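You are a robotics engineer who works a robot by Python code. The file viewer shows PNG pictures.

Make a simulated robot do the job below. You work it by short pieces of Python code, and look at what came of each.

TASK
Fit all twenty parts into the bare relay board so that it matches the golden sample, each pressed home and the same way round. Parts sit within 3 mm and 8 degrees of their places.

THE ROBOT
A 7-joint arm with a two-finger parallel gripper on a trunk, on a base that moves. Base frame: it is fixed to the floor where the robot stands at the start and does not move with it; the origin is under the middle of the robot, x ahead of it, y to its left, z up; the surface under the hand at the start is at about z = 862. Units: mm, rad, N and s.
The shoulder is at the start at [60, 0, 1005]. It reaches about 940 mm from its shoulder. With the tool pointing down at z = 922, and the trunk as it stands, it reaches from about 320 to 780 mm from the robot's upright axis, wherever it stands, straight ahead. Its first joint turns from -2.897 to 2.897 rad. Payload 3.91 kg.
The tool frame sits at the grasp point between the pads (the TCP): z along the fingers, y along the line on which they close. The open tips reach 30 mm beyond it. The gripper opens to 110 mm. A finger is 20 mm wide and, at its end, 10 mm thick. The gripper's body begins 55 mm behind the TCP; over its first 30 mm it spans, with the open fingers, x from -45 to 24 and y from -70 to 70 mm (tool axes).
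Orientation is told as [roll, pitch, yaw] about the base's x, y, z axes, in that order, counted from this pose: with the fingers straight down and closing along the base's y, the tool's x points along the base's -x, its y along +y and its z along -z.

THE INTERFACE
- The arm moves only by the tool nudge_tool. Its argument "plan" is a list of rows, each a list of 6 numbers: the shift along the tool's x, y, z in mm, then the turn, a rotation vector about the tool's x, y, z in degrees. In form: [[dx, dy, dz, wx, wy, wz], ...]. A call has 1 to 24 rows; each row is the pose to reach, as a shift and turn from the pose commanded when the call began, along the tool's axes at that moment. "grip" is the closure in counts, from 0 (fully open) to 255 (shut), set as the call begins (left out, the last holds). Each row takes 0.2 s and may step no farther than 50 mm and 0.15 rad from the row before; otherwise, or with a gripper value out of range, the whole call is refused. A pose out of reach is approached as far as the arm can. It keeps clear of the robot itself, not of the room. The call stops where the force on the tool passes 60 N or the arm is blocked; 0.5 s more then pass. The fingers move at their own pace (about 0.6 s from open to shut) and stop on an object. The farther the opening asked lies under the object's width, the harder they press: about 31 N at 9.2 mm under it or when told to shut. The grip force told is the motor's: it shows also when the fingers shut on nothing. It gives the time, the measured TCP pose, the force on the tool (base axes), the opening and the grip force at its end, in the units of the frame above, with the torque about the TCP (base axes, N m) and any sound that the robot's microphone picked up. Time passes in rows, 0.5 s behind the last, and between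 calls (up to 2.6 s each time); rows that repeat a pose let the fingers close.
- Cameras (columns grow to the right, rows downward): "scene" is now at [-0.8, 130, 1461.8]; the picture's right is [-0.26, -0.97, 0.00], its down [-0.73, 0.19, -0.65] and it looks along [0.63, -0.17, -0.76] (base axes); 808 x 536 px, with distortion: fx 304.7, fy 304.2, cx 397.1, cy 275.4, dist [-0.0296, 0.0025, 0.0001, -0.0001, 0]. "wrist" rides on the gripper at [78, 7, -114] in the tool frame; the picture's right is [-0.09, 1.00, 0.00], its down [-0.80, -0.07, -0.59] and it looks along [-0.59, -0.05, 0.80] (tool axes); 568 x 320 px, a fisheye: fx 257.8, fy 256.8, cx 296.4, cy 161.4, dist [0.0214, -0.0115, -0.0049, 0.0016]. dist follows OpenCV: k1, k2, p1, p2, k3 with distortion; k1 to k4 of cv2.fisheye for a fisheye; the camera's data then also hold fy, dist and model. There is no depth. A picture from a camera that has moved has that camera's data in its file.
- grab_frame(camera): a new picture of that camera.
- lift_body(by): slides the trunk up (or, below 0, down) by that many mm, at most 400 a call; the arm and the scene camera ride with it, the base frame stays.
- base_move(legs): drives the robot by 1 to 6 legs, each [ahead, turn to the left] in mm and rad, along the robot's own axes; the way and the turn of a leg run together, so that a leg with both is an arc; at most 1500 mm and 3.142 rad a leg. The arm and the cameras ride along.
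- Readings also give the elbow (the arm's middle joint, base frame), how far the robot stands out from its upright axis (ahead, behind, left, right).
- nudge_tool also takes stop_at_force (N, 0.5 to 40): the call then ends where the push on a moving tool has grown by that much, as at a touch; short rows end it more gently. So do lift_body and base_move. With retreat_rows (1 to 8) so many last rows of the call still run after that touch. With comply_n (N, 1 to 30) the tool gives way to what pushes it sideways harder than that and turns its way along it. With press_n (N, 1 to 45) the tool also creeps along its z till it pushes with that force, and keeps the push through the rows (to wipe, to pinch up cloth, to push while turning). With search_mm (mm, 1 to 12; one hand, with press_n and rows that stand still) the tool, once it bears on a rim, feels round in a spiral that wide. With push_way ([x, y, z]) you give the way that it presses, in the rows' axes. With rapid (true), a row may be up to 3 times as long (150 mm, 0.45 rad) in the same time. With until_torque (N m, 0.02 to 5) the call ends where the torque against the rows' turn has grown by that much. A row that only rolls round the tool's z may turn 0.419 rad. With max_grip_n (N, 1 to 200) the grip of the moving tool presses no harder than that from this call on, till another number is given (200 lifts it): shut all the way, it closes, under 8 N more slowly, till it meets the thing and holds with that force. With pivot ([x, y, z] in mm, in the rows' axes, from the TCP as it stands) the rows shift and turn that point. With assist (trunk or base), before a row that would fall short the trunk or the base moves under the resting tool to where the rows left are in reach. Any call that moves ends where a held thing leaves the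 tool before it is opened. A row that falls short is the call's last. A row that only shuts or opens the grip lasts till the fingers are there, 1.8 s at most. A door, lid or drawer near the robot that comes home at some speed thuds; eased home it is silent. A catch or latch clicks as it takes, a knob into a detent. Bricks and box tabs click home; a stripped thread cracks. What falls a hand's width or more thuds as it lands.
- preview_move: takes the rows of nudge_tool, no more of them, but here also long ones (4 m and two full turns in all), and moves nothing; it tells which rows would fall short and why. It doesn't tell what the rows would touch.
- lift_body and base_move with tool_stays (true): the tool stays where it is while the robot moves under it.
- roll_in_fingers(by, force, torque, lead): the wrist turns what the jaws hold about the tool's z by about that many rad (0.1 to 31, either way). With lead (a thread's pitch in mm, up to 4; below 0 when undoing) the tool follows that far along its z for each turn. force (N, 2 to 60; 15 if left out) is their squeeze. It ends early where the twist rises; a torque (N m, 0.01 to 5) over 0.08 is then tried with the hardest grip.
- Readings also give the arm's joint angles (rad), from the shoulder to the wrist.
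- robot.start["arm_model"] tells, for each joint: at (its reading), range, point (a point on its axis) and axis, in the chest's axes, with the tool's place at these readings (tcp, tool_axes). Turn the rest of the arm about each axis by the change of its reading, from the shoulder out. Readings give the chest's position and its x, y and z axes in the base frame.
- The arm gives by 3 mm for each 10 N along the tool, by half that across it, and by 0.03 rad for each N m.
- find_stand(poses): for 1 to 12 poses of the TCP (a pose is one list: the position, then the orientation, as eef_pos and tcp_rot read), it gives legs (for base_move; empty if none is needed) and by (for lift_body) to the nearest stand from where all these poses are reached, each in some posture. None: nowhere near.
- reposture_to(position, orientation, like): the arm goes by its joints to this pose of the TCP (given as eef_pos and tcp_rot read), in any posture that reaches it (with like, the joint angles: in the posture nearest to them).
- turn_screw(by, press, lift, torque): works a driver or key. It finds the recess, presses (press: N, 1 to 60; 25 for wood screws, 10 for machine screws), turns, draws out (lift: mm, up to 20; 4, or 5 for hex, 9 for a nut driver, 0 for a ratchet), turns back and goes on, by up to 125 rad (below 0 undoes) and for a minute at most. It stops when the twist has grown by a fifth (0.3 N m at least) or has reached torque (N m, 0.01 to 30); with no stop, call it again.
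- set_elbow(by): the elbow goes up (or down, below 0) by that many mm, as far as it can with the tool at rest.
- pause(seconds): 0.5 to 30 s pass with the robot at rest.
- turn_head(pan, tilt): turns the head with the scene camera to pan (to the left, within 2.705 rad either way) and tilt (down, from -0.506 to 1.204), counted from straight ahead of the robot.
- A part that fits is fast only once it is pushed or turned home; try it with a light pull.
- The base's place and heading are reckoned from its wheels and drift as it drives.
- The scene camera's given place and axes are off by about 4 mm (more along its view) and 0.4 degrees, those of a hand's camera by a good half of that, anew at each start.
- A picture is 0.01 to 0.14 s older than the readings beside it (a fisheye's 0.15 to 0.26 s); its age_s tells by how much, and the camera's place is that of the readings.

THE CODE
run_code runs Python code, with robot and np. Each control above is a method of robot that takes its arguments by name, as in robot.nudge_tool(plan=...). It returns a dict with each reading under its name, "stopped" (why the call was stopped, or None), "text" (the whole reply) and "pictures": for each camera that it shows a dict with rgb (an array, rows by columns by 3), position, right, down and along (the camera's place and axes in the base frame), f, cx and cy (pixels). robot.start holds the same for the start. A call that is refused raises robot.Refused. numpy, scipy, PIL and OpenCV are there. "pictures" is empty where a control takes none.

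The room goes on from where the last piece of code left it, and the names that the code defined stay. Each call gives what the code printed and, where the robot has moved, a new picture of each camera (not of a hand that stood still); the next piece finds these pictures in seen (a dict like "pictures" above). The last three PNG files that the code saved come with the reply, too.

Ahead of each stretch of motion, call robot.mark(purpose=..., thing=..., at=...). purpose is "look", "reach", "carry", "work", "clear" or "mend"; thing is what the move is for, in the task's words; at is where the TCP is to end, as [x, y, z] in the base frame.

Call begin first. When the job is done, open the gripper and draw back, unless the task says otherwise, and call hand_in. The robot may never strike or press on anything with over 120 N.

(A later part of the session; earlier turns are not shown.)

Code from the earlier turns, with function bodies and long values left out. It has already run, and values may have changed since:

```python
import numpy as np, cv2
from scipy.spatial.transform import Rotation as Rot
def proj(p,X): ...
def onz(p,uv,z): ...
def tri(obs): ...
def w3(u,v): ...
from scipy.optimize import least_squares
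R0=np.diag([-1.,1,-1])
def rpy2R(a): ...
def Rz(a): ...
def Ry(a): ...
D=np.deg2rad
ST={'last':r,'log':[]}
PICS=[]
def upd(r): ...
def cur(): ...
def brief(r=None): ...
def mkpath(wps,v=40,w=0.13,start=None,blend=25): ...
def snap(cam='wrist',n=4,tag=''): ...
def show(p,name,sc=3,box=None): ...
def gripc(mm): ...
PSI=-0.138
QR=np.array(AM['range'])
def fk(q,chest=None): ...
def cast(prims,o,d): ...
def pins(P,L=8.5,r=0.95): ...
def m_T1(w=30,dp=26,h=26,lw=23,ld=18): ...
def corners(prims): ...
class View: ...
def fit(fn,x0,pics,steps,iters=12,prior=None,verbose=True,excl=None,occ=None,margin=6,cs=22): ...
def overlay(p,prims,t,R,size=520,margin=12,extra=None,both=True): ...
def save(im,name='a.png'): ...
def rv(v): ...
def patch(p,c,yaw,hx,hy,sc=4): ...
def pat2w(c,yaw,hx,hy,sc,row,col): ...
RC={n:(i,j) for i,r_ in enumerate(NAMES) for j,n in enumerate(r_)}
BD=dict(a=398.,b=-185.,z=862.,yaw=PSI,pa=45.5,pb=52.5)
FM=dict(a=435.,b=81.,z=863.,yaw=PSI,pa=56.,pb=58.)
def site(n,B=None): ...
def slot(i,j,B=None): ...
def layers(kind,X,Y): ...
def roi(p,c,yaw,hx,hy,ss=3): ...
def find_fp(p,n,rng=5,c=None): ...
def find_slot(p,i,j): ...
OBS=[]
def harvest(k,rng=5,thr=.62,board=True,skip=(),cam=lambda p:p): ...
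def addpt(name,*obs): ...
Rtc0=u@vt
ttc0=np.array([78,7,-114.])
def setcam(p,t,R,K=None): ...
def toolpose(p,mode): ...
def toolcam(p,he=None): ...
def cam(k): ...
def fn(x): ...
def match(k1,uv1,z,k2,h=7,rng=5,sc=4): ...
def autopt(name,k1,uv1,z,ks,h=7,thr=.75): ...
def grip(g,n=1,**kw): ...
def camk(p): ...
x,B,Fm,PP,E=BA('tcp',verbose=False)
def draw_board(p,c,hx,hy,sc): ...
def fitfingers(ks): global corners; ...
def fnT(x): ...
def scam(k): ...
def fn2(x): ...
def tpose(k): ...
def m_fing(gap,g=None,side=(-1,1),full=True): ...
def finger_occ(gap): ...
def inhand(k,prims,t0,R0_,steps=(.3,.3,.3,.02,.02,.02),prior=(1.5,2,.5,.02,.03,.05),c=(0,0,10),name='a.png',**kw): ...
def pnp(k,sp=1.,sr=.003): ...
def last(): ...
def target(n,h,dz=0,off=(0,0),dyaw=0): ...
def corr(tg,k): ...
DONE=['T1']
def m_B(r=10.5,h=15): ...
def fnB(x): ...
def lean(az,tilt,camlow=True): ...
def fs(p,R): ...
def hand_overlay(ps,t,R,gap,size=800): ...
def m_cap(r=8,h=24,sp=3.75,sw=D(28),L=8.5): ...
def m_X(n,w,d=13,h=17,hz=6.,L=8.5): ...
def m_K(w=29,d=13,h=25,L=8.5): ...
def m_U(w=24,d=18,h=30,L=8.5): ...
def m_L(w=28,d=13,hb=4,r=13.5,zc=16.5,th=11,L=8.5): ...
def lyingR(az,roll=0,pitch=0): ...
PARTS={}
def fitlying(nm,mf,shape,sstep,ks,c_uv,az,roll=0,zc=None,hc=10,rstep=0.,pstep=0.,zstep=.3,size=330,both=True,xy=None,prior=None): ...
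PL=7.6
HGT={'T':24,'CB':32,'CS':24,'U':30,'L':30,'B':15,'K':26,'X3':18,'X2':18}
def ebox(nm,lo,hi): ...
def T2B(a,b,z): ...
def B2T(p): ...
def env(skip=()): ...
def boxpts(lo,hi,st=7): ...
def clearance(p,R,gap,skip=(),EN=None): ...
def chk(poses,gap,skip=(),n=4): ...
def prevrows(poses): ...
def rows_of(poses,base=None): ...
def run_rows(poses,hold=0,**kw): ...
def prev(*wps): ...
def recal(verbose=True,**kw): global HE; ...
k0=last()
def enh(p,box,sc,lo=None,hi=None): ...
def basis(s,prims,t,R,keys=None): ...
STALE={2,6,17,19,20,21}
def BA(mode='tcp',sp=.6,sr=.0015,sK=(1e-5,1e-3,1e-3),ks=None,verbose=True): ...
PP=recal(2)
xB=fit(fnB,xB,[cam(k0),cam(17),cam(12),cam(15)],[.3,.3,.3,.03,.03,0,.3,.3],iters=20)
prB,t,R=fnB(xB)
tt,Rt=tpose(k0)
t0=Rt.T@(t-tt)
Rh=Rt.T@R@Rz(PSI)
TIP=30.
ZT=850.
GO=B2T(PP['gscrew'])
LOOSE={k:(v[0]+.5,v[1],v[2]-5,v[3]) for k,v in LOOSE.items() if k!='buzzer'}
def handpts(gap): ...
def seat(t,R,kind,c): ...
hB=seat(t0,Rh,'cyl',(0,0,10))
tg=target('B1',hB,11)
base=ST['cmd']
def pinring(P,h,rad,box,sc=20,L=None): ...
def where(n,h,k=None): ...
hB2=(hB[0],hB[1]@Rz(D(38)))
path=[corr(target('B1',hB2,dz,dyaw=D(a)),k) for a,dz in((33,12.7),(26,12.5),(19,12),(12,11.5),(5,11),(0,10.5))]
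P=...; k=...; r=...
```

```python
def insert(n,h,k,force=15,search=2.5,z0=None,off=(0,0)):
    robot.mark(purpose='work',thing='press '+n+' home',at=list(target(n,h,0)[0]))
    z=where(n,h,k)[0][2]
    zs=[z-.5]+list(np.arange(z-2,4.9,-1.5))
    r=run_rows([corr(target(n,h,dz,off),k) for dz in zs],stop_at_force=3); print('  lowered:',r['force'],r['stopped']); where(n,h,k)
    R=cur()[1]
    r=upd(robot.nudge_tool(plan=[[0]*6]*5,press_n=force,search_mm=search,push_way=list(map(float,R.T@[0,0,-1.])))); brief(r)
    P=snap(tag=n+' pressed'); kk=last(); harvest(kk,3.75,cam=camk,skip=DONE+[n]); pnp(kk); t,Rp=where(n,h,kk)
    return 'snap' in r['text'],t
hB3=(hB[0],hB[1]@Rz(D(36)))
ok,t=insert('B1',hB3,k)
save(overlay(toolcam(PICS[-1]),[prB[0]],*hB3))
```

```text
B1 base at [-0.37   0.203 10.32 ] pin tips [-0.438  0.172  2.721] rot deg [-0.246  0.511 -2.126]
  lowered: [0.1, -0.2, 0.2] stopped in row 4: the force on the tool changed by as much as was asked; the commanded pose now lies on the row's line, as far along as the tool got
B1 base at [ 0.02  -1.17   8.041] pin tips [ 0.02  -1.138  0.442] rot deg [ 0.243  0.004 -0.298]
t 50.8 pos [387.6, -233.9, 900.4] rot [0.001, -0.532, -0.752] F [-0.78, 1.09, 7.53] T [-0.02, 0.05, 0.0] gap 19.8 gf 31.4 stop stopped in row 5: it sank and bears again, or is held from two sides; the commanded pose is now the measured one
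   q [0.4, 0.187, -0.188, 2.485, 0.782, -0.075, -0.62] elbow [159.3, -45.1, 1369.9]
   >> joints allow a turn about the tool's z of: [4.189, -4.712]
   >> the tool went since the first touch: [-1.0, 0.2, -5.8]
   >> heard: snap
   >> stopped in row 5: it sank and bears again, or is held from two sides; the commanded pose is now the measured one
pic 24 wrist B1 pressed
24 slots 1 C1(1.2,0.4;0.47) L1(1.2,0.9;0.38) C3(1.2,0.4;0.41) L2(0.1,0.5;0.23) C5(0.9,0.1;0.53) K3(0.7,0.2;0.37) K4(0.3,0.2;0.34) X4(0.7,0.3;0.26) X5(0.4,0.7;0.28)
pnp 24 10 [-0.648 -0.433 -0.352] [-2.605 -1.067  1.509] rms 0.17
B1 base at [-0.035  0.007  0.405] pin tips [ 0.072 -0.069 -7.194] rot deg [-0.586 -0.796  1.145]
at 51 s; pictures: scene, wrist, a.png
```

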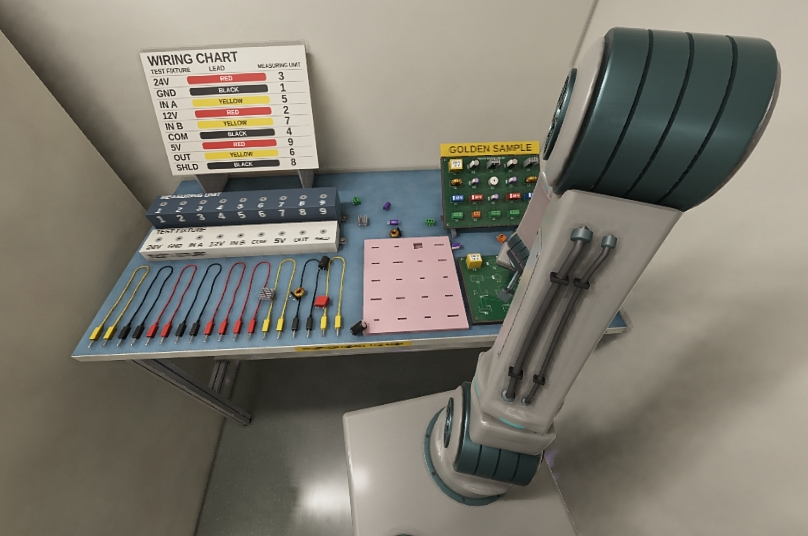

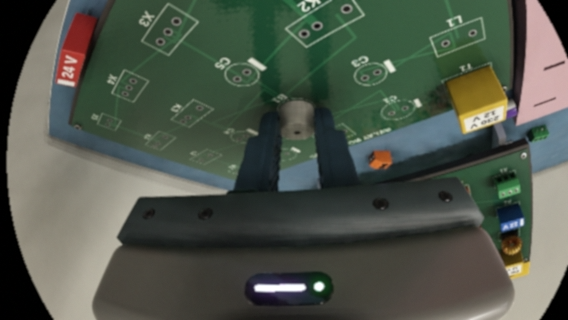

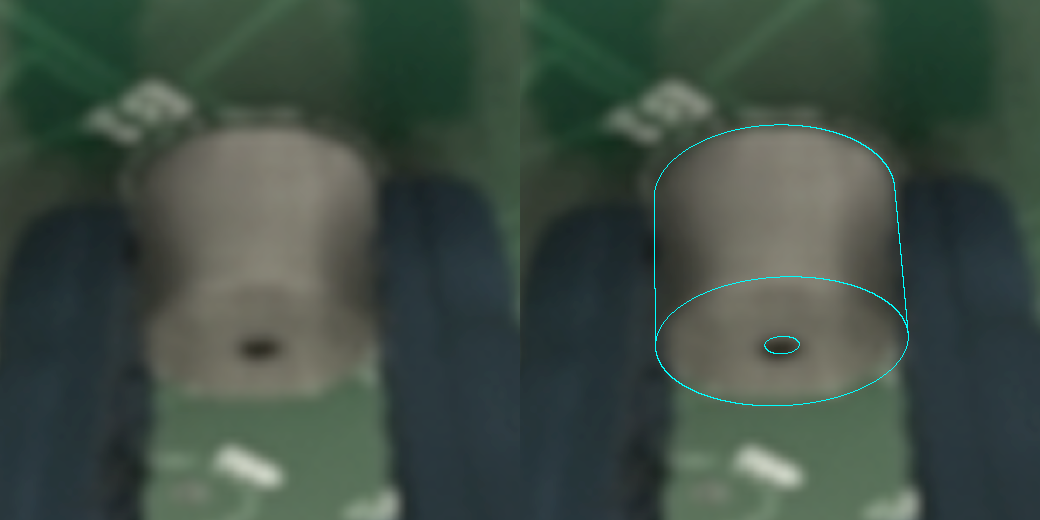

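```python
DONE.append('B1')
def fnK(x): 
    R=Rz(x[5])@rv([x[3],x[4],0]); return m_K(x[6],x[7],x[8],PL),x[:3]-R@[0,0,x[8]],R
X,res=tri([(cam(23),np.array([80,58.])),(cam(6),np.array(w3(806,30)))]); print(B2T(X),res)
pics=[cam(23),cam(24),cam(6)]
xK=fit(fnK,[*X,0,0,np.pi+PSI,29,13,25],pics,[.3,.3,.3,.03,.03,.02,.3,.3,.4],prior=[4,4,3,.03,.3,.3,2,2,3],iters=25)
save(np.hstack([overlay(p,*fnK(xK),size=500,margin=6,both=False) for p in pics])); print(B2T(xK[:3]),np.rad2deg(xK[3:6]-[0,0,PSI]))
```

```text
[ 298.201 -221.048  880.468] [array([0.1, 0. ]), array([-0., -0.])]
x [ 265.53  -261.278  881.426    0.036   -0.178    3.025   28.781   12.765   24.42 ] 
sd [0.067 0.128 0.115 0.008 0.004 0.004 0.229 0.078 0.288] cost 59.9 it 24
[ 298.947 -222.267  881.426] [  2.075 -10.186 181.251]
at 51 s; pictures: a.png
```

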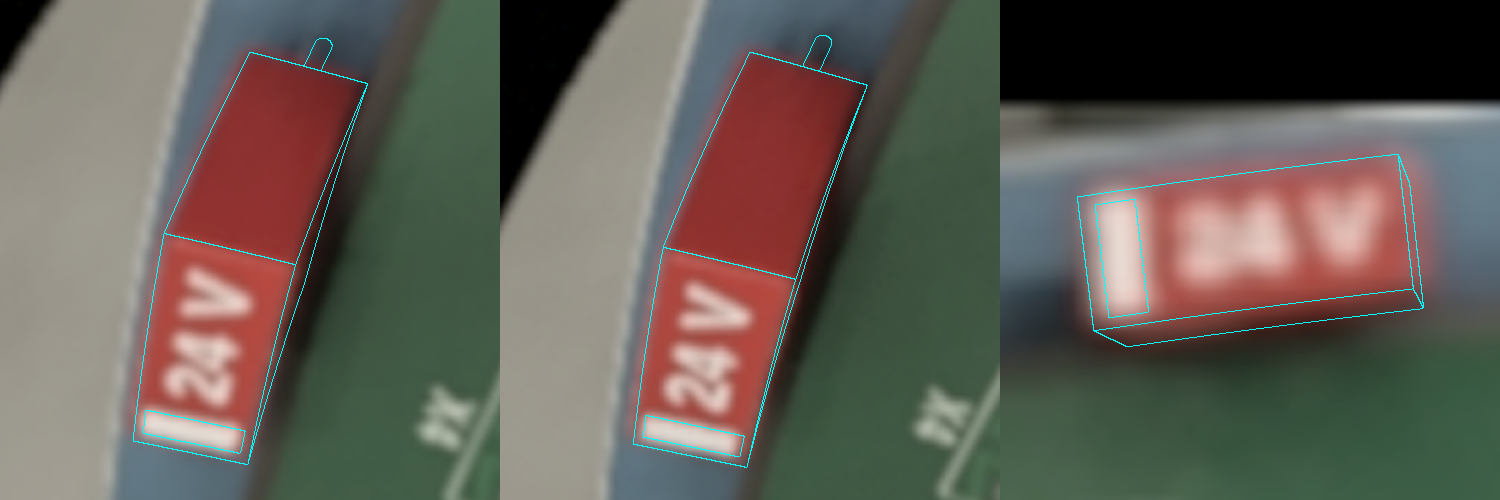

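```python
def settle_pic(tag,n=4,skip=(),rng=3.75,board=True):
    P=snap(n=n,tag=tag); k=last(); harvest(k,rng,cam=camk,skip=DONE+list(skip),board=board)
    if sum(o[0]==k for o in OBS)>=2: pnp(k)
    return k
def release(thing,gap):
    p,R=cur(); robot.mark(purpose='clear',thing=thing,at=list(p-R[:,2]*30))
    r=upd(robot.nudge_tool(plan=[[0]*6],grip=gripc(gap))); print('released: gap',r['finger_gap'],'F',r['force'],[l for l in r['text'].split('\n') if 'heard' in l])
prK,tK,RK=fnK(xK); cK=tK+RK@[0,0,17]
Rg=rpy2R([0,0,xK[5]-np.pi]); pg=np.array([cK[0],cK[1],868.5+TIP])
p,R=cur()
path=mkpath([(p-R[:,2]*15+[0,0,15],R),(pg+[10,0,42],rpy2R([0,-.1,xK[5]-np.pi-.1])),(pg+[0,0,22],Rg),(pg,Rg)],v=30)
chk(path[2:],44,skip=('red2',))
if prevrows(path):
    release('buzzer B1',44); robot.mark(purpose='reach',thing='red relay',at=list(pg))
    r=run_rows(path,hold=2); brief(r)
    k=settle_pic('red2 open'); show(PICS[k],'a.png',3)
    save(overlay(cam(k),prK,tK,RK),'b.png')
```

```text
clear 8 rows [(1.9, 'finger', 'board', 7), (18.5, 'finger', 'table', 7), (24.1, 'finger', 'B1', 0), (82.6, 'finger', 'T1', 0)]
every row is in reach
released: gap 43.9 F [0.3, 0.1, 0.0] []
t 54.2 pos [263.1, -259.3, 896.7] rot [0.002, 0.001, -0.119] F [0.09, 0.04, -0.18] T [0.0, -0.03, -0.01] gap 43.9 gf 0.0 stop None
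   q [-0.047, 0.333, -1.068, 2.374, 0.487, 0.661, -1.276] elbow [203.8, -27.0, 1360.0]
   >> joints allow a turn about the tool's z of: [5.061, -2.094]
pic 25 wrist red2 open
25 slots 8 X1(-1.4,-0.4;0.31) X2(-1.4,0.1;0.44) X4(-1.8,1.0;0.49)
pnp 25 11 [ 0.574 -1.051  1.261] [ 0.271 -0.128  3.262] rms 0.18
at 54 s; pictures: scene, wrist, a.png, b.png
```

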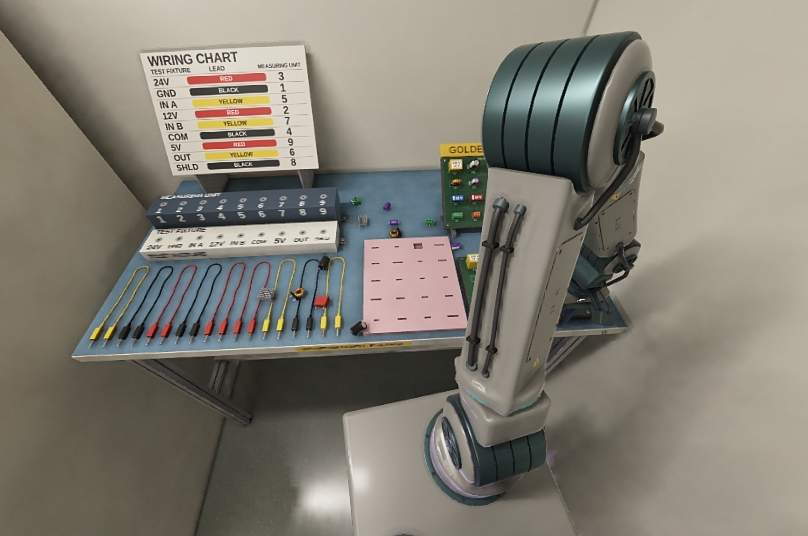

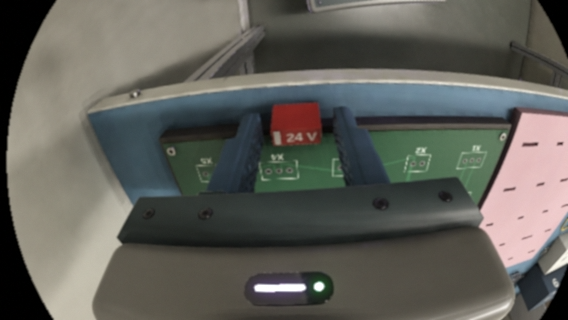

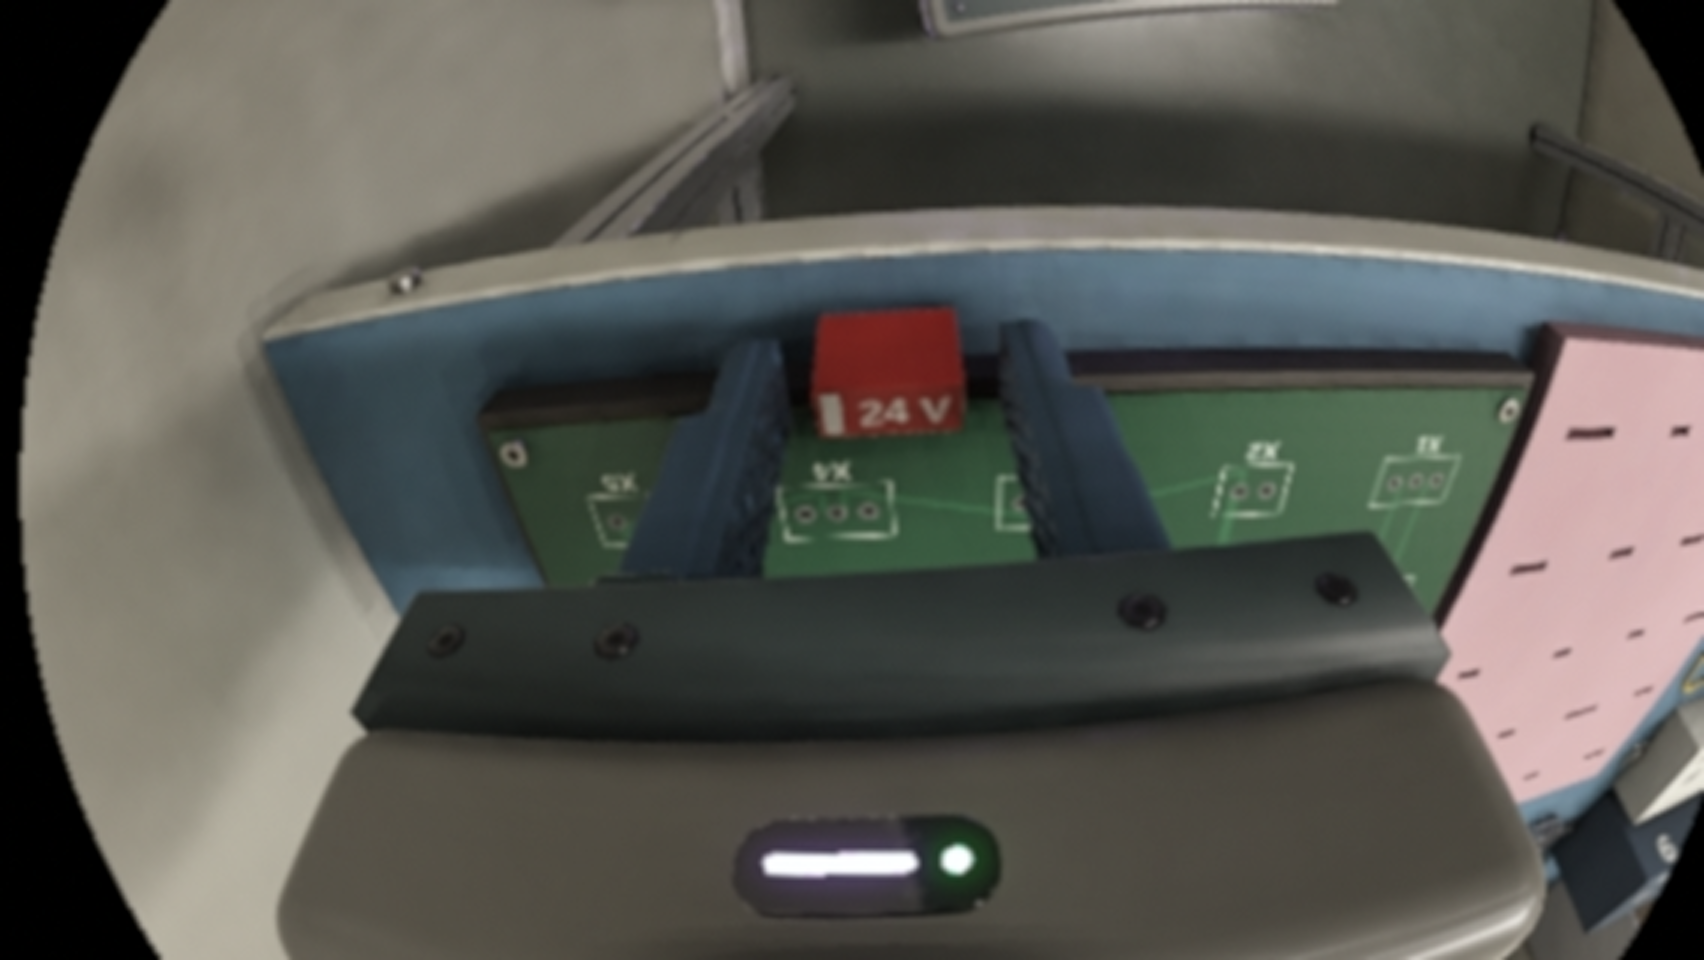

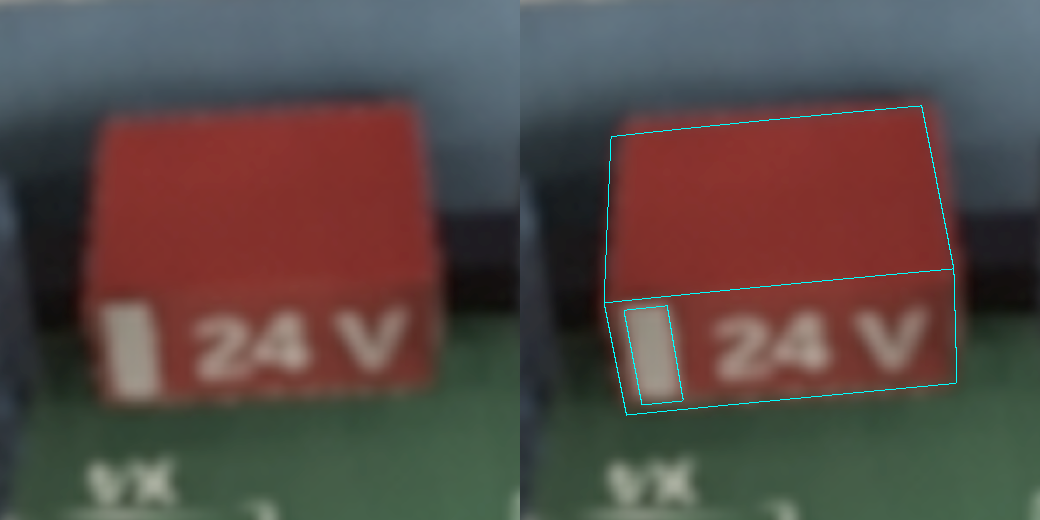

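```python
pics=[cam(25),cam(23),cam(24)]
xK=fit(fnK,xK,pics,[.3,.3,.3,.02,.02,.02,.3,.3,.3],prior=[4,4,3,.03,.3,.3,2,2,3],iters=25)
prK,tK,RK=fnK(xK)
def totool(k,t,R): tt,Rt=tpose(k); return Rt.T@(t-tt),Rt.T@R
h0=seat(*totool(25,tK,RK),'box',(0,0,17)); print(h0)
grip(255)
def inhand(k,prims,h,c,steps=(.3,.3,.02,0),prior=(1.,.5,.03,.1),name='a.png',size=520,**kw):
    """free: shift along tool x, z; turn about the closing line; spin about the part's own axis"""
    c=np.array(c,float); pc=h[0]+h[1]@c
    def fn(x): R=Ry(x[2])@h[1]@Rz(x[3]); return prims,pc+[x[0],0,x[1]]-R@c,R
    ks=k if isinstance(k,list) else [k]; pics=[toolcam(PICS[i]) for i in ks]
    x=fit(fn,np.zeros(4),pics,steps,prior=prior,occ=finger_occ(PICS[ks[0]]['gap']),verbose=False,**kw)
    _,t,R=fn(x); print('in hand: dx %.2f dz %.2f pitch %.1f spin %.1f'%(x[0],x[1],np.rad2deg(x[2]),np.rad2deg(x[3])),'sd',fit.sd[:2],np.rad2deg(fit.sd[2:]),'cost %.0f'%fit.cost,'t',t)
    if name: save(np.vstack([np.hstack([overlay(p,prims,*h,size=size,margin=8),overlay(p,prims,t,R,size=size,margin=8,both=False)]) for p in pics]),name)
    return t,R
if 26<ST['last']['finger_gap']<31:
    p,R=cur(); tg=target('K3',h0,11.5); robot.mark(purpose='carry',thing='red relay K3',at=list(target('K3',h0,0)[0]))
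    path=mkpath([(p+[-2,0,30],Rz(-.2)@R),((p+tg[0])/2+[0,0,32],Rz(-np.pi/2)@R),(tg[0]+[0,0,12],Rz(.25)@tg[1]),tg],w=.145,v=30)
    chk(path[2:],29,skip=('red2',))
    if prevrows(path):
        r=run_rows(path,hold=2); brief(r)
        k=settle_pic('K3 over holes',skip=['K3']); h1=inhand(k,prK,h0,(0,0,17)); where('K3',h1,k)
```

```text
x [ 265.603 -261.041  881.6      0.029   -0.211    3.      28.799   12.603   24.244] 
sd [0.038 0.064 0.068 0.004 0.003 0.003 0.111 0.064 0.138] cost 59.0 it 8
(array([ 3.05 , -0.   , 40.066]), array([[ 0.978,  0.   , -0.209],
       [ 0.   , -1.   ,  0.   ],
       [-0.209, -0.   , -0.978]]))
t 54.8 pos [263.2, -259.3, 896.7] rot [0.002, 0.001, -0.119] F [-0.11, 0.0, -0.19] T [-0.01, -0.01, -0.02] gap 28.0 gf 31.4 stop None
   q [-0.047, 0.333, -1.068, 2.374, 0.487, 0.661, -1.274] elbow [203.8, -27.0, 1360.0]
   >> joints allow a turn about the tool's z of: [5.061, -2.094]
clear 21 rows [(19.9, 'finger', 'board', 20), (30.3, 'finger', 'B1', 20), (36.5, 'finger', 'table', 20), (85.1, 'body', 'B1', 20)]
every row is in reach
t 60.3 pos [348.5, -289.8, 920.1] rot [0.001, -0.209, 2.999] F [0.23, 0.03, 0.11] T [-0.01, 0.0, -0.03] gap 28.0 gf 31.2 stop None
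   q [-0.262, 1.164, -1.597, 2.0, 0.977, 1.431, 1.597] elbow [407.1, 55.9, 1156.8]
   >> joints allow a turn about the tool's z of: [1.571, -5.585]
pic 26 wrist K3 over holes
26 slots 7 L1(-0.2,-1.5;0.43) C3(-0.6,-1.6;0.52) C4(-1.2,-0.5;0.52) L2(-1.3,-0.8;0.44) K1(0.0,-1.0;0.51) K2(-0.3,-0.5;0.44) C5(-0.6,-0.6;0.48) K4(-0.9,0.0;0.59) X1(0.4,-0.8;0.54) X2(0.1,-0.4;0.48)
pnp 26 17 [1.355 0.121 0.704] [ 0.256 -0.213  5.429] rms 0.21
in hand: dx -0.93 dz 0.88 pitch 1.2 spin 0.0 sd [0.218 0.348] [0.622 0.   ] cost 53 t [ 2.466 -0.    40.869]
K3 base at [ 0.372 -1.377 13.747] pin tips [ 0.541 -1.382  6.149] rot deg [-0.036 -1.277  0.372]
at 60 s; pictures: scene, wrist, a.png
```

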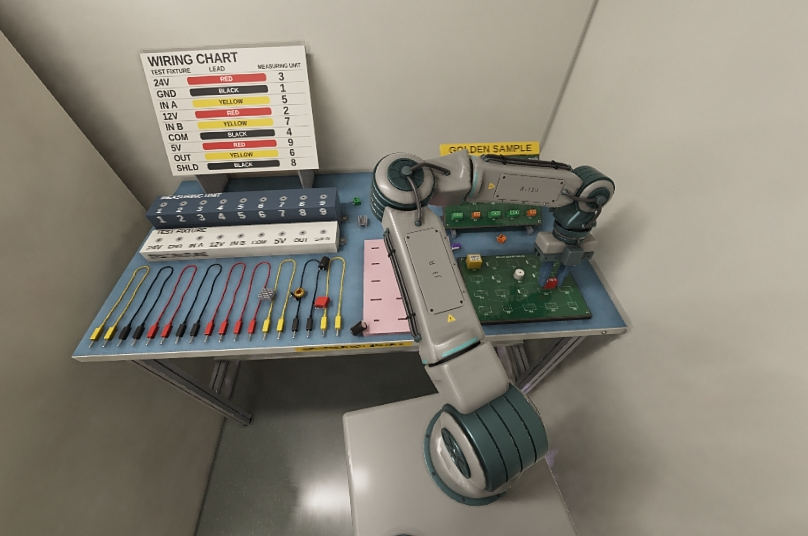

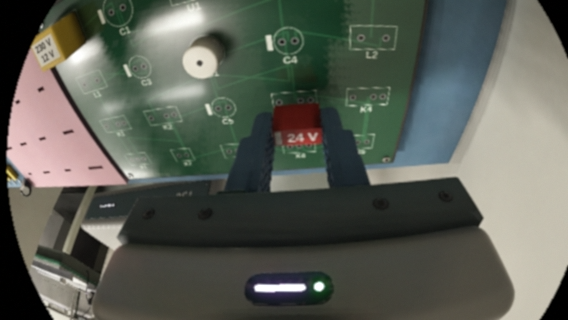

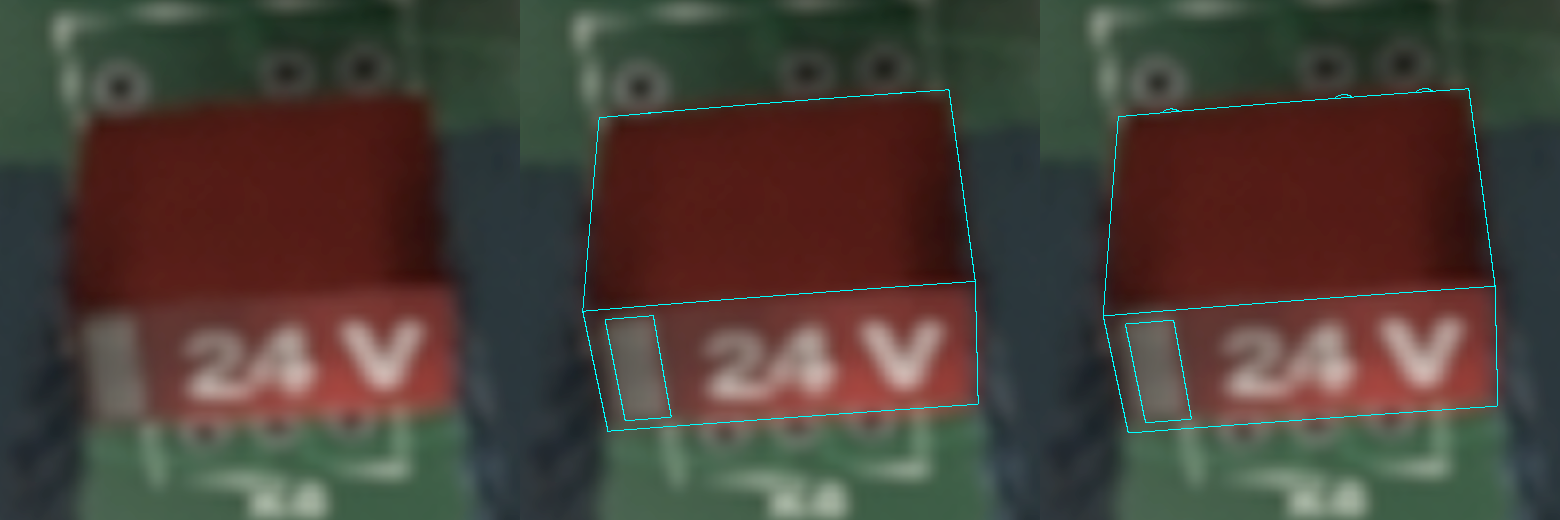

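```python
ok,t=insert('K3',h0,k)
save(overlay(toolcam(PICS[-1]),prK,*h0))
def jac(q):
    p,R,pts,axs=fk(q); J=np.vstack([np.cross(axs,p-pts).T/1000,axs.T]); return p,R,J,pts
def simik(q,poses,W=np.ones(7),sub=3):
    q=np.array(q,float); out=[]
    for p1,R1 in poses:
        for it in range(sub+3):
            p,R,J,pts=jac(q); e=np.r_[(p1-p)/1000,Rot.from_matrix(R1@R.T).as_rotvec()]*(1/(sub-it) if it<sub else 1)
            Jw=J*W; q=q+W*(Jw.T@np.linalg.solve(Jw@Jw.T+1e-6*np.eye(6),e))
        out.append((q.copy(),pts))
    return out
qs=[-0.047, 0.333, -1.068, 2.374, 0.487, 0.661, -1.274]
o=simik(qs,path); print(o[-1][0],o[-1][1][3])
```

```text
K3 base at [ 1.11  -1.372 14.412] pin tips [ 1.121 -1.377  6.812] rot deg [-0.04  -0.08   0.371]
  lowered: [-0.7, 0.7, -0.2] stopped in row 7: the force on the tool changed by as much as was asked; the commanded pose now lies on the row's line, as far along as the tool got
K3 base at [0.911 0.485 7.417] pin tips [ 0.914  0.487 -0.183] rot deg [ 0.016 -0.023  0.13 ]
t 70.0 pos [348.9, -288.2, 905.8] rot [-0.002, -0.209, 3.013] F [0.27, 0.63, 7.9] T [-0.02, 0.08, 0.02] gap 28.0 gf 30.9 stop stopped in row 5: it sank and bears again, or is held from two sides; the commanded pose is now the measured one
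   q [-0.262, 1.164, -1.562, 2.016, 0.99, 1.395, 1.592] elbow [405.3, 53.4, 1155.7]
   >> joints allow a turn about the tool's z of: [1.571, -5.585]
   >> the tool went since the first touch: [0.1, -0.2, -6.2]
   >> heard: snap
   >> stopped in row 5: it sank and bears again, or is held from two sides; the commanded pose is now the measured one
pic 27 wrist K3 pressed
27 slots 7 L1(0.1,-0.4;0.47) C3(0.0,-0.7;0.50) C4(0.1,0.1;0.56) L2(0.3,-0.1;0.42) K1(0.2,-0.1;0.45) K2(0.2,-0.1;0.49) C5(0.1,-0.1;0.50) K4(0.7,0.4;0.62) X4(0.5,0.6;0.51)
pnp 27 16 [-0.015 -0.138  0.498] [-0.248 -0.587 -0.545] rms 0.24
K3 base at [-0.025 -0.125 -0.097] pin tips [-0.011 -0.111 -7.697] rot deg [ 0.103 -0.104  0.795]
[-0.266  1.165 -1.594  2.     0.978  1.43   1.604] [ 405.221   55.458 1155.045]
at 70 s; pictures: scene, wrist, a.png
```

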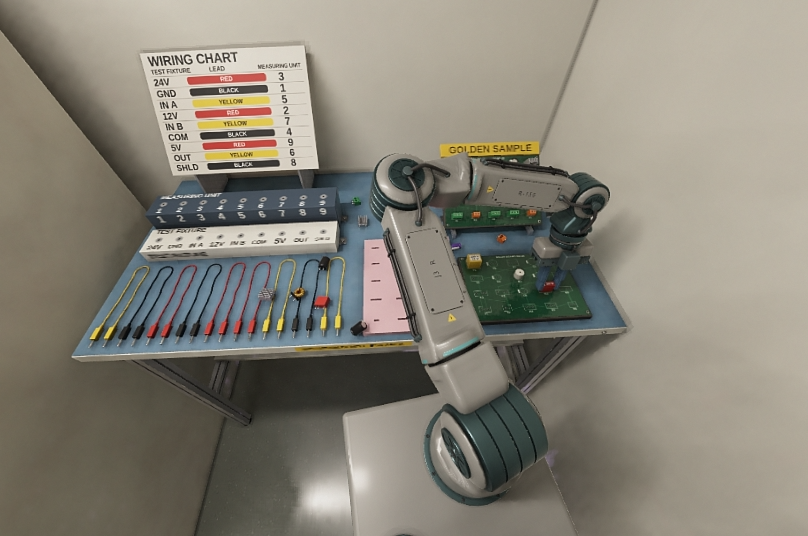

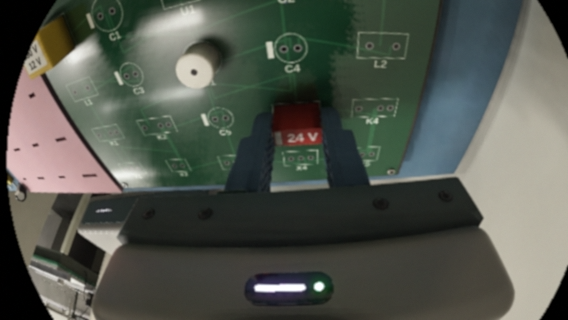

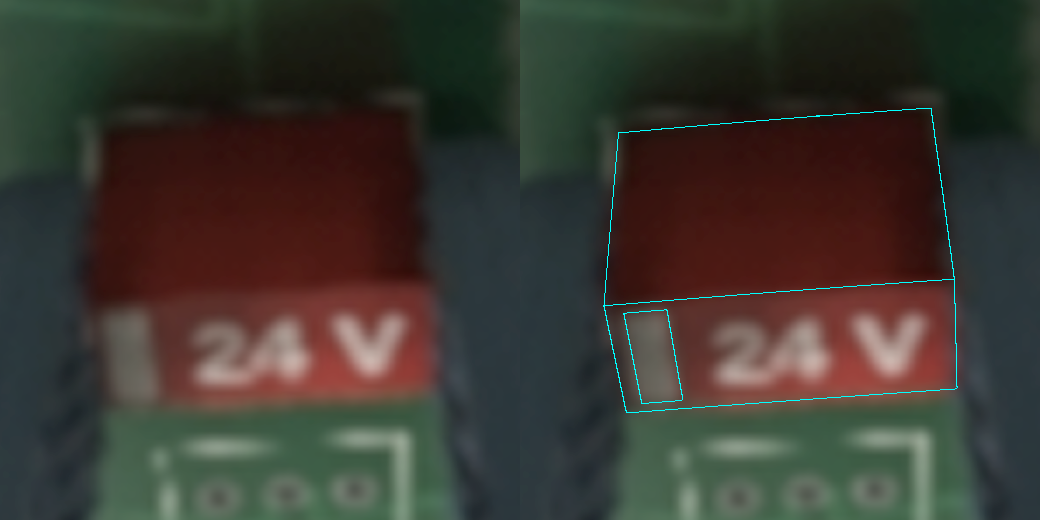

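```python
DONE.append('K3'); LOOSE.pop('red2')
HGT.update(K=24.5,B=15.5)
def armpts(pts):
    S,El,Wr=pts[1],pts[3],pts[5]
    P=[S+(El-S)*s for s in np.linspace(.3,1,6)]+[El+(pts[4]-El)*s for s in(.5,1)]+[pts[4]+(Wr-pts[4])*s for s in np.linspace(.2,1,5)]
    return np.array(P),np.array([70]*5+[88]+[78,70]+[65,62,60,60,60])
def armclear(pts,EN):
    P,rad=armpts(pts); X=B2T(P); out=[]
    for nm,c,h,Rb in EN:
        q=np.abs((X-c)@Rb)-h; d=np.linalg.norm(np.maximum(q,0),axis=1)+np.minimum(q.max(1),0)-rad; out.append((round(float(d.min()),1),'arm',nm))
    return sorted(out)
def chk(poses,gap,skip=(),n=4,q=None,first=0,verbose=True):
    EN=env(skip); best={}; sim=simik(ST['last']['joint angles'] if q is None else q,poses)
    for i,(p,R) in enumerate(poses):
        if i<first: continue
        for d,a,b in clearance(p,R,gap,EN=EN)[:8]+armclear(sim[i][1],EN)[:2]:
            if d<best.get((a,b),(1e9,))[0]: best[(a,b)]=(d,i)
    o=sorted((v[0],k[0],k[1],v[1]) for k,v in best.items()); Q=np.array([s[0] for s in sim])
    mar=np.minimum(Q-QR[:,0],QR[:,1]-Q); chk.q=Q[-1]; chk.mar=mar.min(); chk.o=o
    if verbose: print('clear',len(poses),'rows',o[:n],'arm',[x for x in o if x[1]=='arm'][:1],'\n   q end',Q[-1],'min margin %.2f (j%d)'%(mar.min(),mar.min(0).argmin()+1),'elbow',sim[-1][1][3].round(),'max dq %.2f'%np.abs(np.diff(Q,axis=0)).max() if len(Q)>1 else '')
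    return o[0][0]
for n in('U1','U2'):
    for tilt,low in((25,1),(28,1),(32,1),(35,1),(40,0),(45,0),(48,0)):
        R=lean(0,D(tilt),low); p=site(n)+[0,0,17]-R[:,2]*TIP+R[:,2]*5
        print(n,tilt,low,[c for c in clearance(p,R,35) if c[2]!='board'][:3])
# picks from the foam
for tilt,low in((55,0),(58,0),(62,0),(65,0),(42,1),(45,1),(50,1)):
    R=lean(np.pi/2,D(tilt),low); tipc=T2B(450,60,FM['z']+1+10*np.sin(D(tilt))); print(tilt,low,clearance(tipc-R[:,2]*TIP,R,35)[:4])
```

```text
U1 25 1 [(18.2, 'cam', 'gK3'), (19.0, 'cam', 'gC5'), (23.8, 'finger', 'B1')]
U1 28 1 [(10.6, 'cam', 'gK3'), (11.4, 'cam', 'gC5'), (23.8, 'finger', 'B1')]
U1 32 1 [(1.4, 'cam', 'gK3'), (4.2, 'cam', 'gC5'), (20.3, 'cam', 'gC4')]
U1 35 1 [(-3.3, 'cam', 'gK3'), (3.8, 'cam', 'gC5'), (15.5, 'cam', 'golden')]
U1 40 0 [(23.3, 'finger', 'table'), (24.4, 'finger', 'B1'), (29.9, 'wrist', 'gC2')]
U1 45 0 [(11.3, 'wrist', 'gC2'), (14.0, 'wrist', 'gU1'), (15.2, 'wrist', 'gC4')]
U1 48 0 [(5.3, 'wrist', 'gC2'), (5.7, 'wrist', 'gU1'), (5.9, 'wrist', 'gC4')]
U2 25 1 [(18.6, 'cam', 'gK4'), (24.8, 'finger', 'table'), (31.8, 'cam', 'gL2')]
U2 28 1 [(11.1, 'cam', 'gK4'), (24.3, 'cam', 'gL2'), (24.5, 'finger', 'table')]
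U2 32 1 [(1.9, 'cam', 'gK4'), (19.3, 'cam', 'gL2'), (22.8, 'cam', 'stand')]
U2 35 1 [(-3.0, 'cam', 'gK4'), (15.9, 'cam', 'golden'), (16.0, 'cam', 'stand')]
U2 40 0 [(23.3, 'finger', 'table'), (25.4, 'wrist', 'gL2'), (30.7, 'wrist', 'gU2')]
U2 45 0 [(8.7, 'wrist', 'gL2'), (14.6, 'wrist', 'gU2'), (23.0, 'finger', 'table')]
U2 48 0 [(-2.5, 'wrist', 'gL2'), (6.1, 'wrist', 'gU2'), (17.4, 'wrist', 'gK4')]
55 0 [(1.0, 'finger', 'foam'), (13.3, 'finger', 'table'), (21.1, 'body', 'foam'), (33.4, 'body', 'table')]
58 0 [(1.0, 'finger', 'foam'), (13.3, 'finger', 'table'), (16.4, 'body', 'foam'), (28.7, 'body', 'table')]
62 0 [(1.0, 'finger', 'foam'), (10.0, 'body', 'foam'), (13.3, 'finger', 'table'), (22.3, 'body', 'table')]
65 0 [(1.0, 'finger', 'foam'), (5.2, 'body', 'foam'), (13.3, 'finger', 'table'), (17.5, 'body', 'table')]
42 1 [(1.0, 'finger', 'foam'), (13.3, 'finger', 'table'), (46.9, 'cam', 'foam'), (48.5, 'cam', 'leads')]
45 1 [(1.0, 'finger', 'foam'), (13.3, 'finger', 'table'), (40.5, 'cam', 'leads'), (41.0, 'cam', 'foam')]
50 1 [(1.0, 'finger', 'foam'), (13.3, 'finger', 'table'), (28.1, 'cam', 'leads'), (30.5, 'cam', 'table')]
at 70 s; pictures: none, as the robot has not moved
```

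```python
def poly(c,s,planes,rid,decal=None):
    """box cut by extra planes (n,d): n.x<=d in the part frame"""
    return ('poly',np.array(c,float),np.array(s,float)/2,rid,(decal,planes))
_cast0=cast
def cast(prims,o,d):
    ID,SH,best=_cast0([p for p in prims if p[0]!='poly'],o,d)
    for kind,c,s,rid,(decal,planes) in [p for p in prims if p[0]=='poly']:
        Nn=[];Dd=[]
        for i in range(3):
            for sg in(-1,1): n=np.zeros(3);n[i]=sg;Nn.append(n);Dd.append(n@c+s[i])
        for n,dd in planes: Nn.append(np.array(n,float));Dd.append(dd)
        Nn=np.array(Nn);Dd=np.array(Dd); den=d@Nn.T; den=np.where(abs(den)<1e-9,1e-9,den); T=(Dd-Nn@o)/den
        tn=np.where(den<0,T,-np.inf); tf=np.where(den>0,T,np.inf).min(1); face=tn.argmax(1); t=tn.max(1); m=(t<tf)&(t>0)&(t<best)
        ids=rid*10+face
        if decal is not None: ids=decal(o+d*t[:,None],face,ids)
        best[m]=t[m];ID[m]=ids[m];SH[m]=0
    return ID,SH,best
def m_X(n,w,d=14,h=18,hz=6.5,cz=12,cx=4,hw=2.1,hh=2.8,L=None):
    ys=(np.arange(n)-(n-1)/2)*7.5
    def dec(X,f,ids):
        dy=np.min(np.abs(X[:,1:2]-ys),1)
        ids=np.where((f==0)&(dy<hw)&(abs(X[:,2]-hz)<hh),20,ids)
        rr=np.hypot(dy,X[:,0]-cx/2)
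        ids=np.where((f==5)&(rr<2.7),21,ids); ids=np.where((f==5)&(rr<1.3),22,ids); return ids
    nn=np.array([-(h-cz),0,cx]); nn=nn/np.linalg.norm(nn)
    return [poly([0,0,h/2],[d,w,h],[(nn,nn@[-d/2,0,cz])],1,dec)]+pins([(0,y) for y in ys],L or PL)
X,res=tri([(cam(19),np.array([386.,146])),(cam(7),np.array(w3(189,184))),(cam(0),np.array(w3(677,405)))]); print(B2T(X),res)
c=X
im=fitlying('orange1',lambda *s:m_X(2,*s),[16.5,14,18,6.5,12,4,2.1,2.8],[.3]*8,[18,7,17,0,19],None,D(-135)+PSI,zc=857,hc=9,xy=c[:2],size=400)
P_=PARTS['orange1']
save(np.vstack([im,np.hstack([overlay(cam(k),P_['prims'],P_['t'],P_['R'],size=400,margin=5) for k in(17,0)])]))
```

```text
[ 568.779 -186.122  858.093] [array([ 1.9, -2.5]), array([-0.4,  0.3]), array([-0.7,  0.9])]
orange1 c(table) [ 567.4 -185.7  857.3] az(table) -135.4 roll 0.0 pitch 0.0 shape [17.83 13.69 19.59  6.86 12.08  4.03  2.22  3.23] sd [0.12 0.08 0.07] [0.3 0.  0. ] cost 37
at 70 s; pictures: a.png
```

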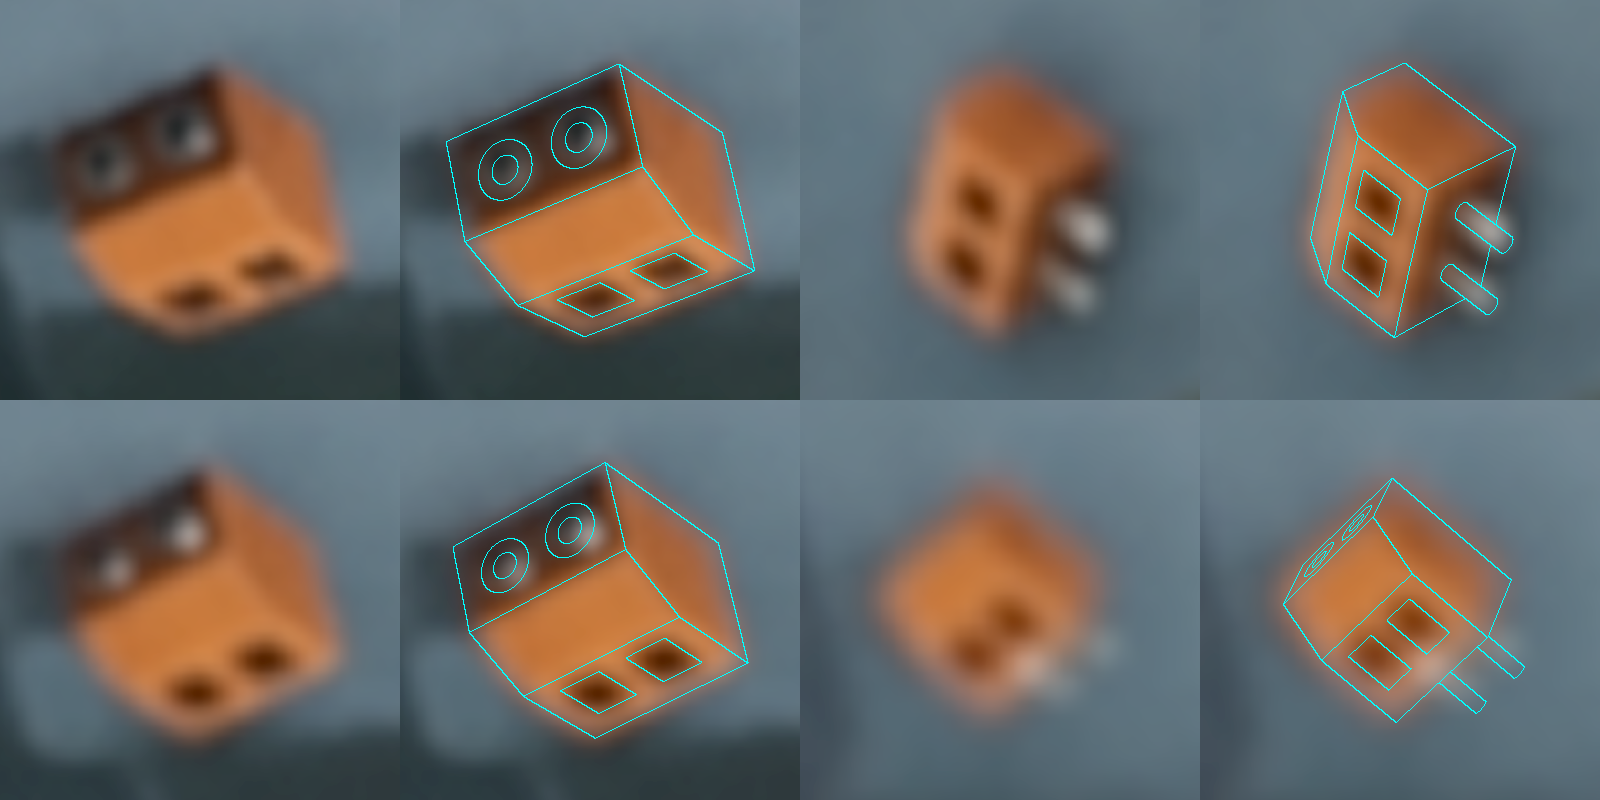

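```python
def azof(R): z=R[:,2]; return np.arctan2(z[1],z[0])-PSI
def tiltgrasp(t,R,alpha,camlow,zc,zs,clr=1.5):
    az=azof(R); Rg=lean(az,D(alpha),camlow)
    c=t+R@[0,0,zc]; c[2]=zs+clr
    sx=np.sign(-Rg[2,0]) if alpha>0 else 0
    return c-Rg@[10*sx,0,TIP],Rg
def inv(tg,t,R): return tg[1].T@(t-tg[0]),tg[1].T@R
def blend(Ra,Rb,s,turn=0):
    """between two hand poses; turn=+1/-1 forces the way round the vertical, 0 the short one"""
    def dec(R):
        z=-R[:,2]; v=np.cross([0,0,1.],z); sn=np.linalg.norm(v); w=v/sn*np.arctan2(sn,z[2]) if sn>1e-9 else np.zeros(3)
        Y=rv(-w)@R@R0; yaw=np.arctan2(Y[1,0],Y[0,0]); return yaw,Rz(-yaw)@w
    ya,wa=dec(Ra);yb,wb=dec(Rb); d=(yb-ya+np.pi)%(2*np.pi)-np.pi
    if turn*d<0: d+=turn*2*np.pi
    return Rz(ya+d*s)@rv(wa+(wb-wa)*s)@R0
def transfer(goal,up=(0,0,30),down=(0,0,25),ztip=None,turn=0,start=None,v=42,w=.14,via=None,s0=.04,s1=.97):
    """lift, swing over (fingertips on an arch), come down"""
    p0,Ra=start or cur(); p1,Rb=goal; tp=lambda p,R:p+R[:,2]*TIP
    a=tp(p0,Ra)+up; b=tp(p1,Rb)+down; zt=max(a[2],b[2]) if ztip is None else ztip
    w_=[]; m=(a+b)/2 if via is None else 2*np.asarray(via)-(a+b)/2
    for s in np.linspace(0,1,9):
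        q=(1-s)**2*a+2*s*(1-s)*m+s*s*b; zl=a[2]+(b[2]-a[2])*s; q[2]=zl+max(zt-zl,0)*min(1,np.sin(np.pi*s)*1.45)
        R=blend(Ra,Rb,s0+(s1-s0)*s,turn); w_.append((q-R[:,2]*TIP,R))
    return mkpath(w_+[goal],v=v,w=w,start=(p0,Ra))
P_=PARTS['orange1']
g=tiltgrasp(P_['t'],P_['R'],52,False,14.5,ZT)
path=transfer(g,up=(0,0,28),down=-g[1][:,2]*25+[0,0,12],ztip=925)
chk(path,40,skip=('orange1',),first=2,n=6)
h=inv(g,P_['t'],P_['R']); tg=target('X5',h,11)
p2=transfer(tg,start=g,up=-g[1][:,2]*15+[0,0,22],down=(0,0,15),ztip=925,turn=1); q=chk.q
chk(p2,18,skip=('orange1',),q=q,first=1,n=6)
prevrows(path)
```

```text
clear 12 rows [(1.5, 'finger', 'table', 11), (2.7, 'finger', 'golden', 10), (9.7, 'body', 'board', 11), (14.3, 'body', 'B1', 11), (16.0, 'finger', 'board', 11), (19.6, 'body', 'stand', 11)] arm [(26.3, 'arm', 'rightwall', 10)] 
   q end [ 0.158  0.967 -0.965  1.86   1.67   1.598  0.648] min margin 0.41 (j6) elbow [ 375.  -82. 1202.] max dq 0.11
clear 22 rows [(3.6, 'wrist', 'rightwall', 2), (8.6, 'arm', 'rightwall', 3), (13.2, 'finger', 'board', 21), (22.6, 'finger', 'K3', 17), (27.8, 'finger', 'golden', 1), (28.4, 'finger', 'gX4', 1)] arm [(8.6, 'arm', 'rightwall', 3)] 
   q end [ 0.432  0.398 -0.972  2.417  1.471  0.935 -2.405] min margin 0.15 (j4) elbow [ 197.  -98. 1346.] max dq 0.33
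every row is in reach
at 70 s; pictures: scene, wrist
```

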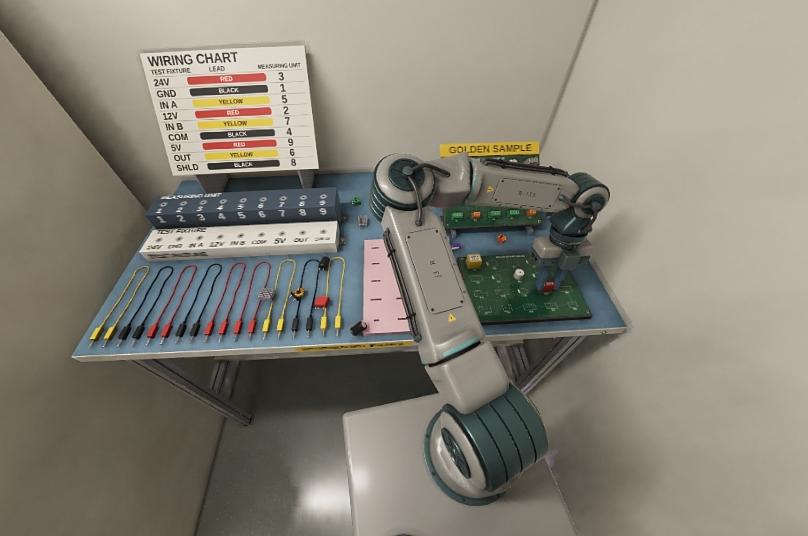

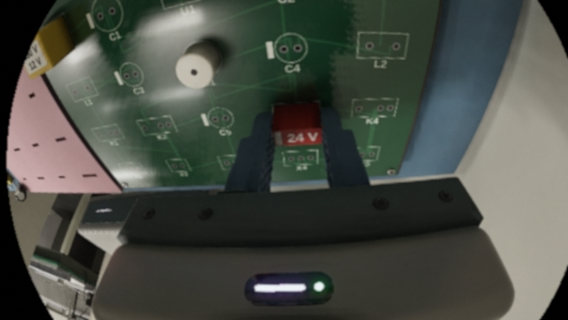

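```python
for uv in[(807,202),(640,250),(480,296)]: print('floor line',B2T(onz(PICS[5],np.array(uv,float),0)).round())
print('floor line wrist',B2T(onz(cam(25),np.array(w3(748,20)),0)).round(),B2T(onz(cam(25),np.array(w3(750,200)),0)).round())
print('bench corner',B2T(onz(cam(25),np.array(w3(266,343)),ZT)).round(1),'edge',B2T(onz(cam(25),np.array(w3(1000,248)),ZT)).round(1))
print('back edge',B2T(onz(cam(2),np.array(w3(1400,392)),ZT)).round(1),'wall corner',B2T(onz(cam(17),np.array(w3(600,520)),ZT)).round(1))
print('golden lower edge',B2T(tri([(cam(17),np.array(w3(1483,413))),(cam(7),np.array(w3(472,155)))])[0]))
path=transfer(g,up=(0,0,28),down=-g[1][:,2]*10+[0,0,22],ztip=925)
chk(path,27,skip=('orange1',),first=2,n=6); q=chk.q
p2=transfer(tg,start=g,up=T2B(-12,2,26),down=(0,0,15),ztip=930,turn=1,via=T2B(470,-185,930))
chk(p2,18,skip=('orange1',),q=q,first=1,n=6)
```

```text
floor line [-3013.  -387.     0.]
floor line [-1694.  -393.     0.]
floor line [-701. -395.    0.]
floor line wrist [ 239. -394.    0.] [ 479. -421.    0.]
bench corner [ 277.8 -399.3  850. ] edge [ 277.6 -196.6  850. ]
back edge [931.8 216.5 850. ] wall corner [ 708.5 -426.9  850. ]
golden lower edge [594.575 -26.26  878.505]
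clear 12 rows [(1.5, 'finger', 'table', 11), (3.7, 'finger', 'golden', 10), (9.7, 'body', 'board', 11), (14.3, 'body', 'B1', 11), (19.3, 'finger', 'board', 11), (19.6, 'body', 'stand', 11)] arm [(29.8, 'arm', 'rightwall', 11)] 
   q end [ 0.155  0.971 -0.972  1.86   1.674  1.604  0.649] min margin 0.40 (j6) elbow [ 376.  -81. 1201.] max dq 0.11
clear 22 rows [(13.2, 'finger', 'board', 21), (21.8, 'finger', 'K3', 18), (24.6, 'wrist', 'rightwall', 1), (26.1, 'finger', 'golden', 1), (29.1, 'arm', 'rightwall', 1), (29.8, 'finger', 'table', 21)] arm [(29.1, 'arm', 'rightwall', 1)] 
   q end [ 0.425  0.402 -0.981  2.417  1.473  0.94  -2.405] min margin 0.14 (j4) elbow [ 199.  -98. 1346.] max dq 0.39
at 70 s; pictures: none, as the robot has not moved
```

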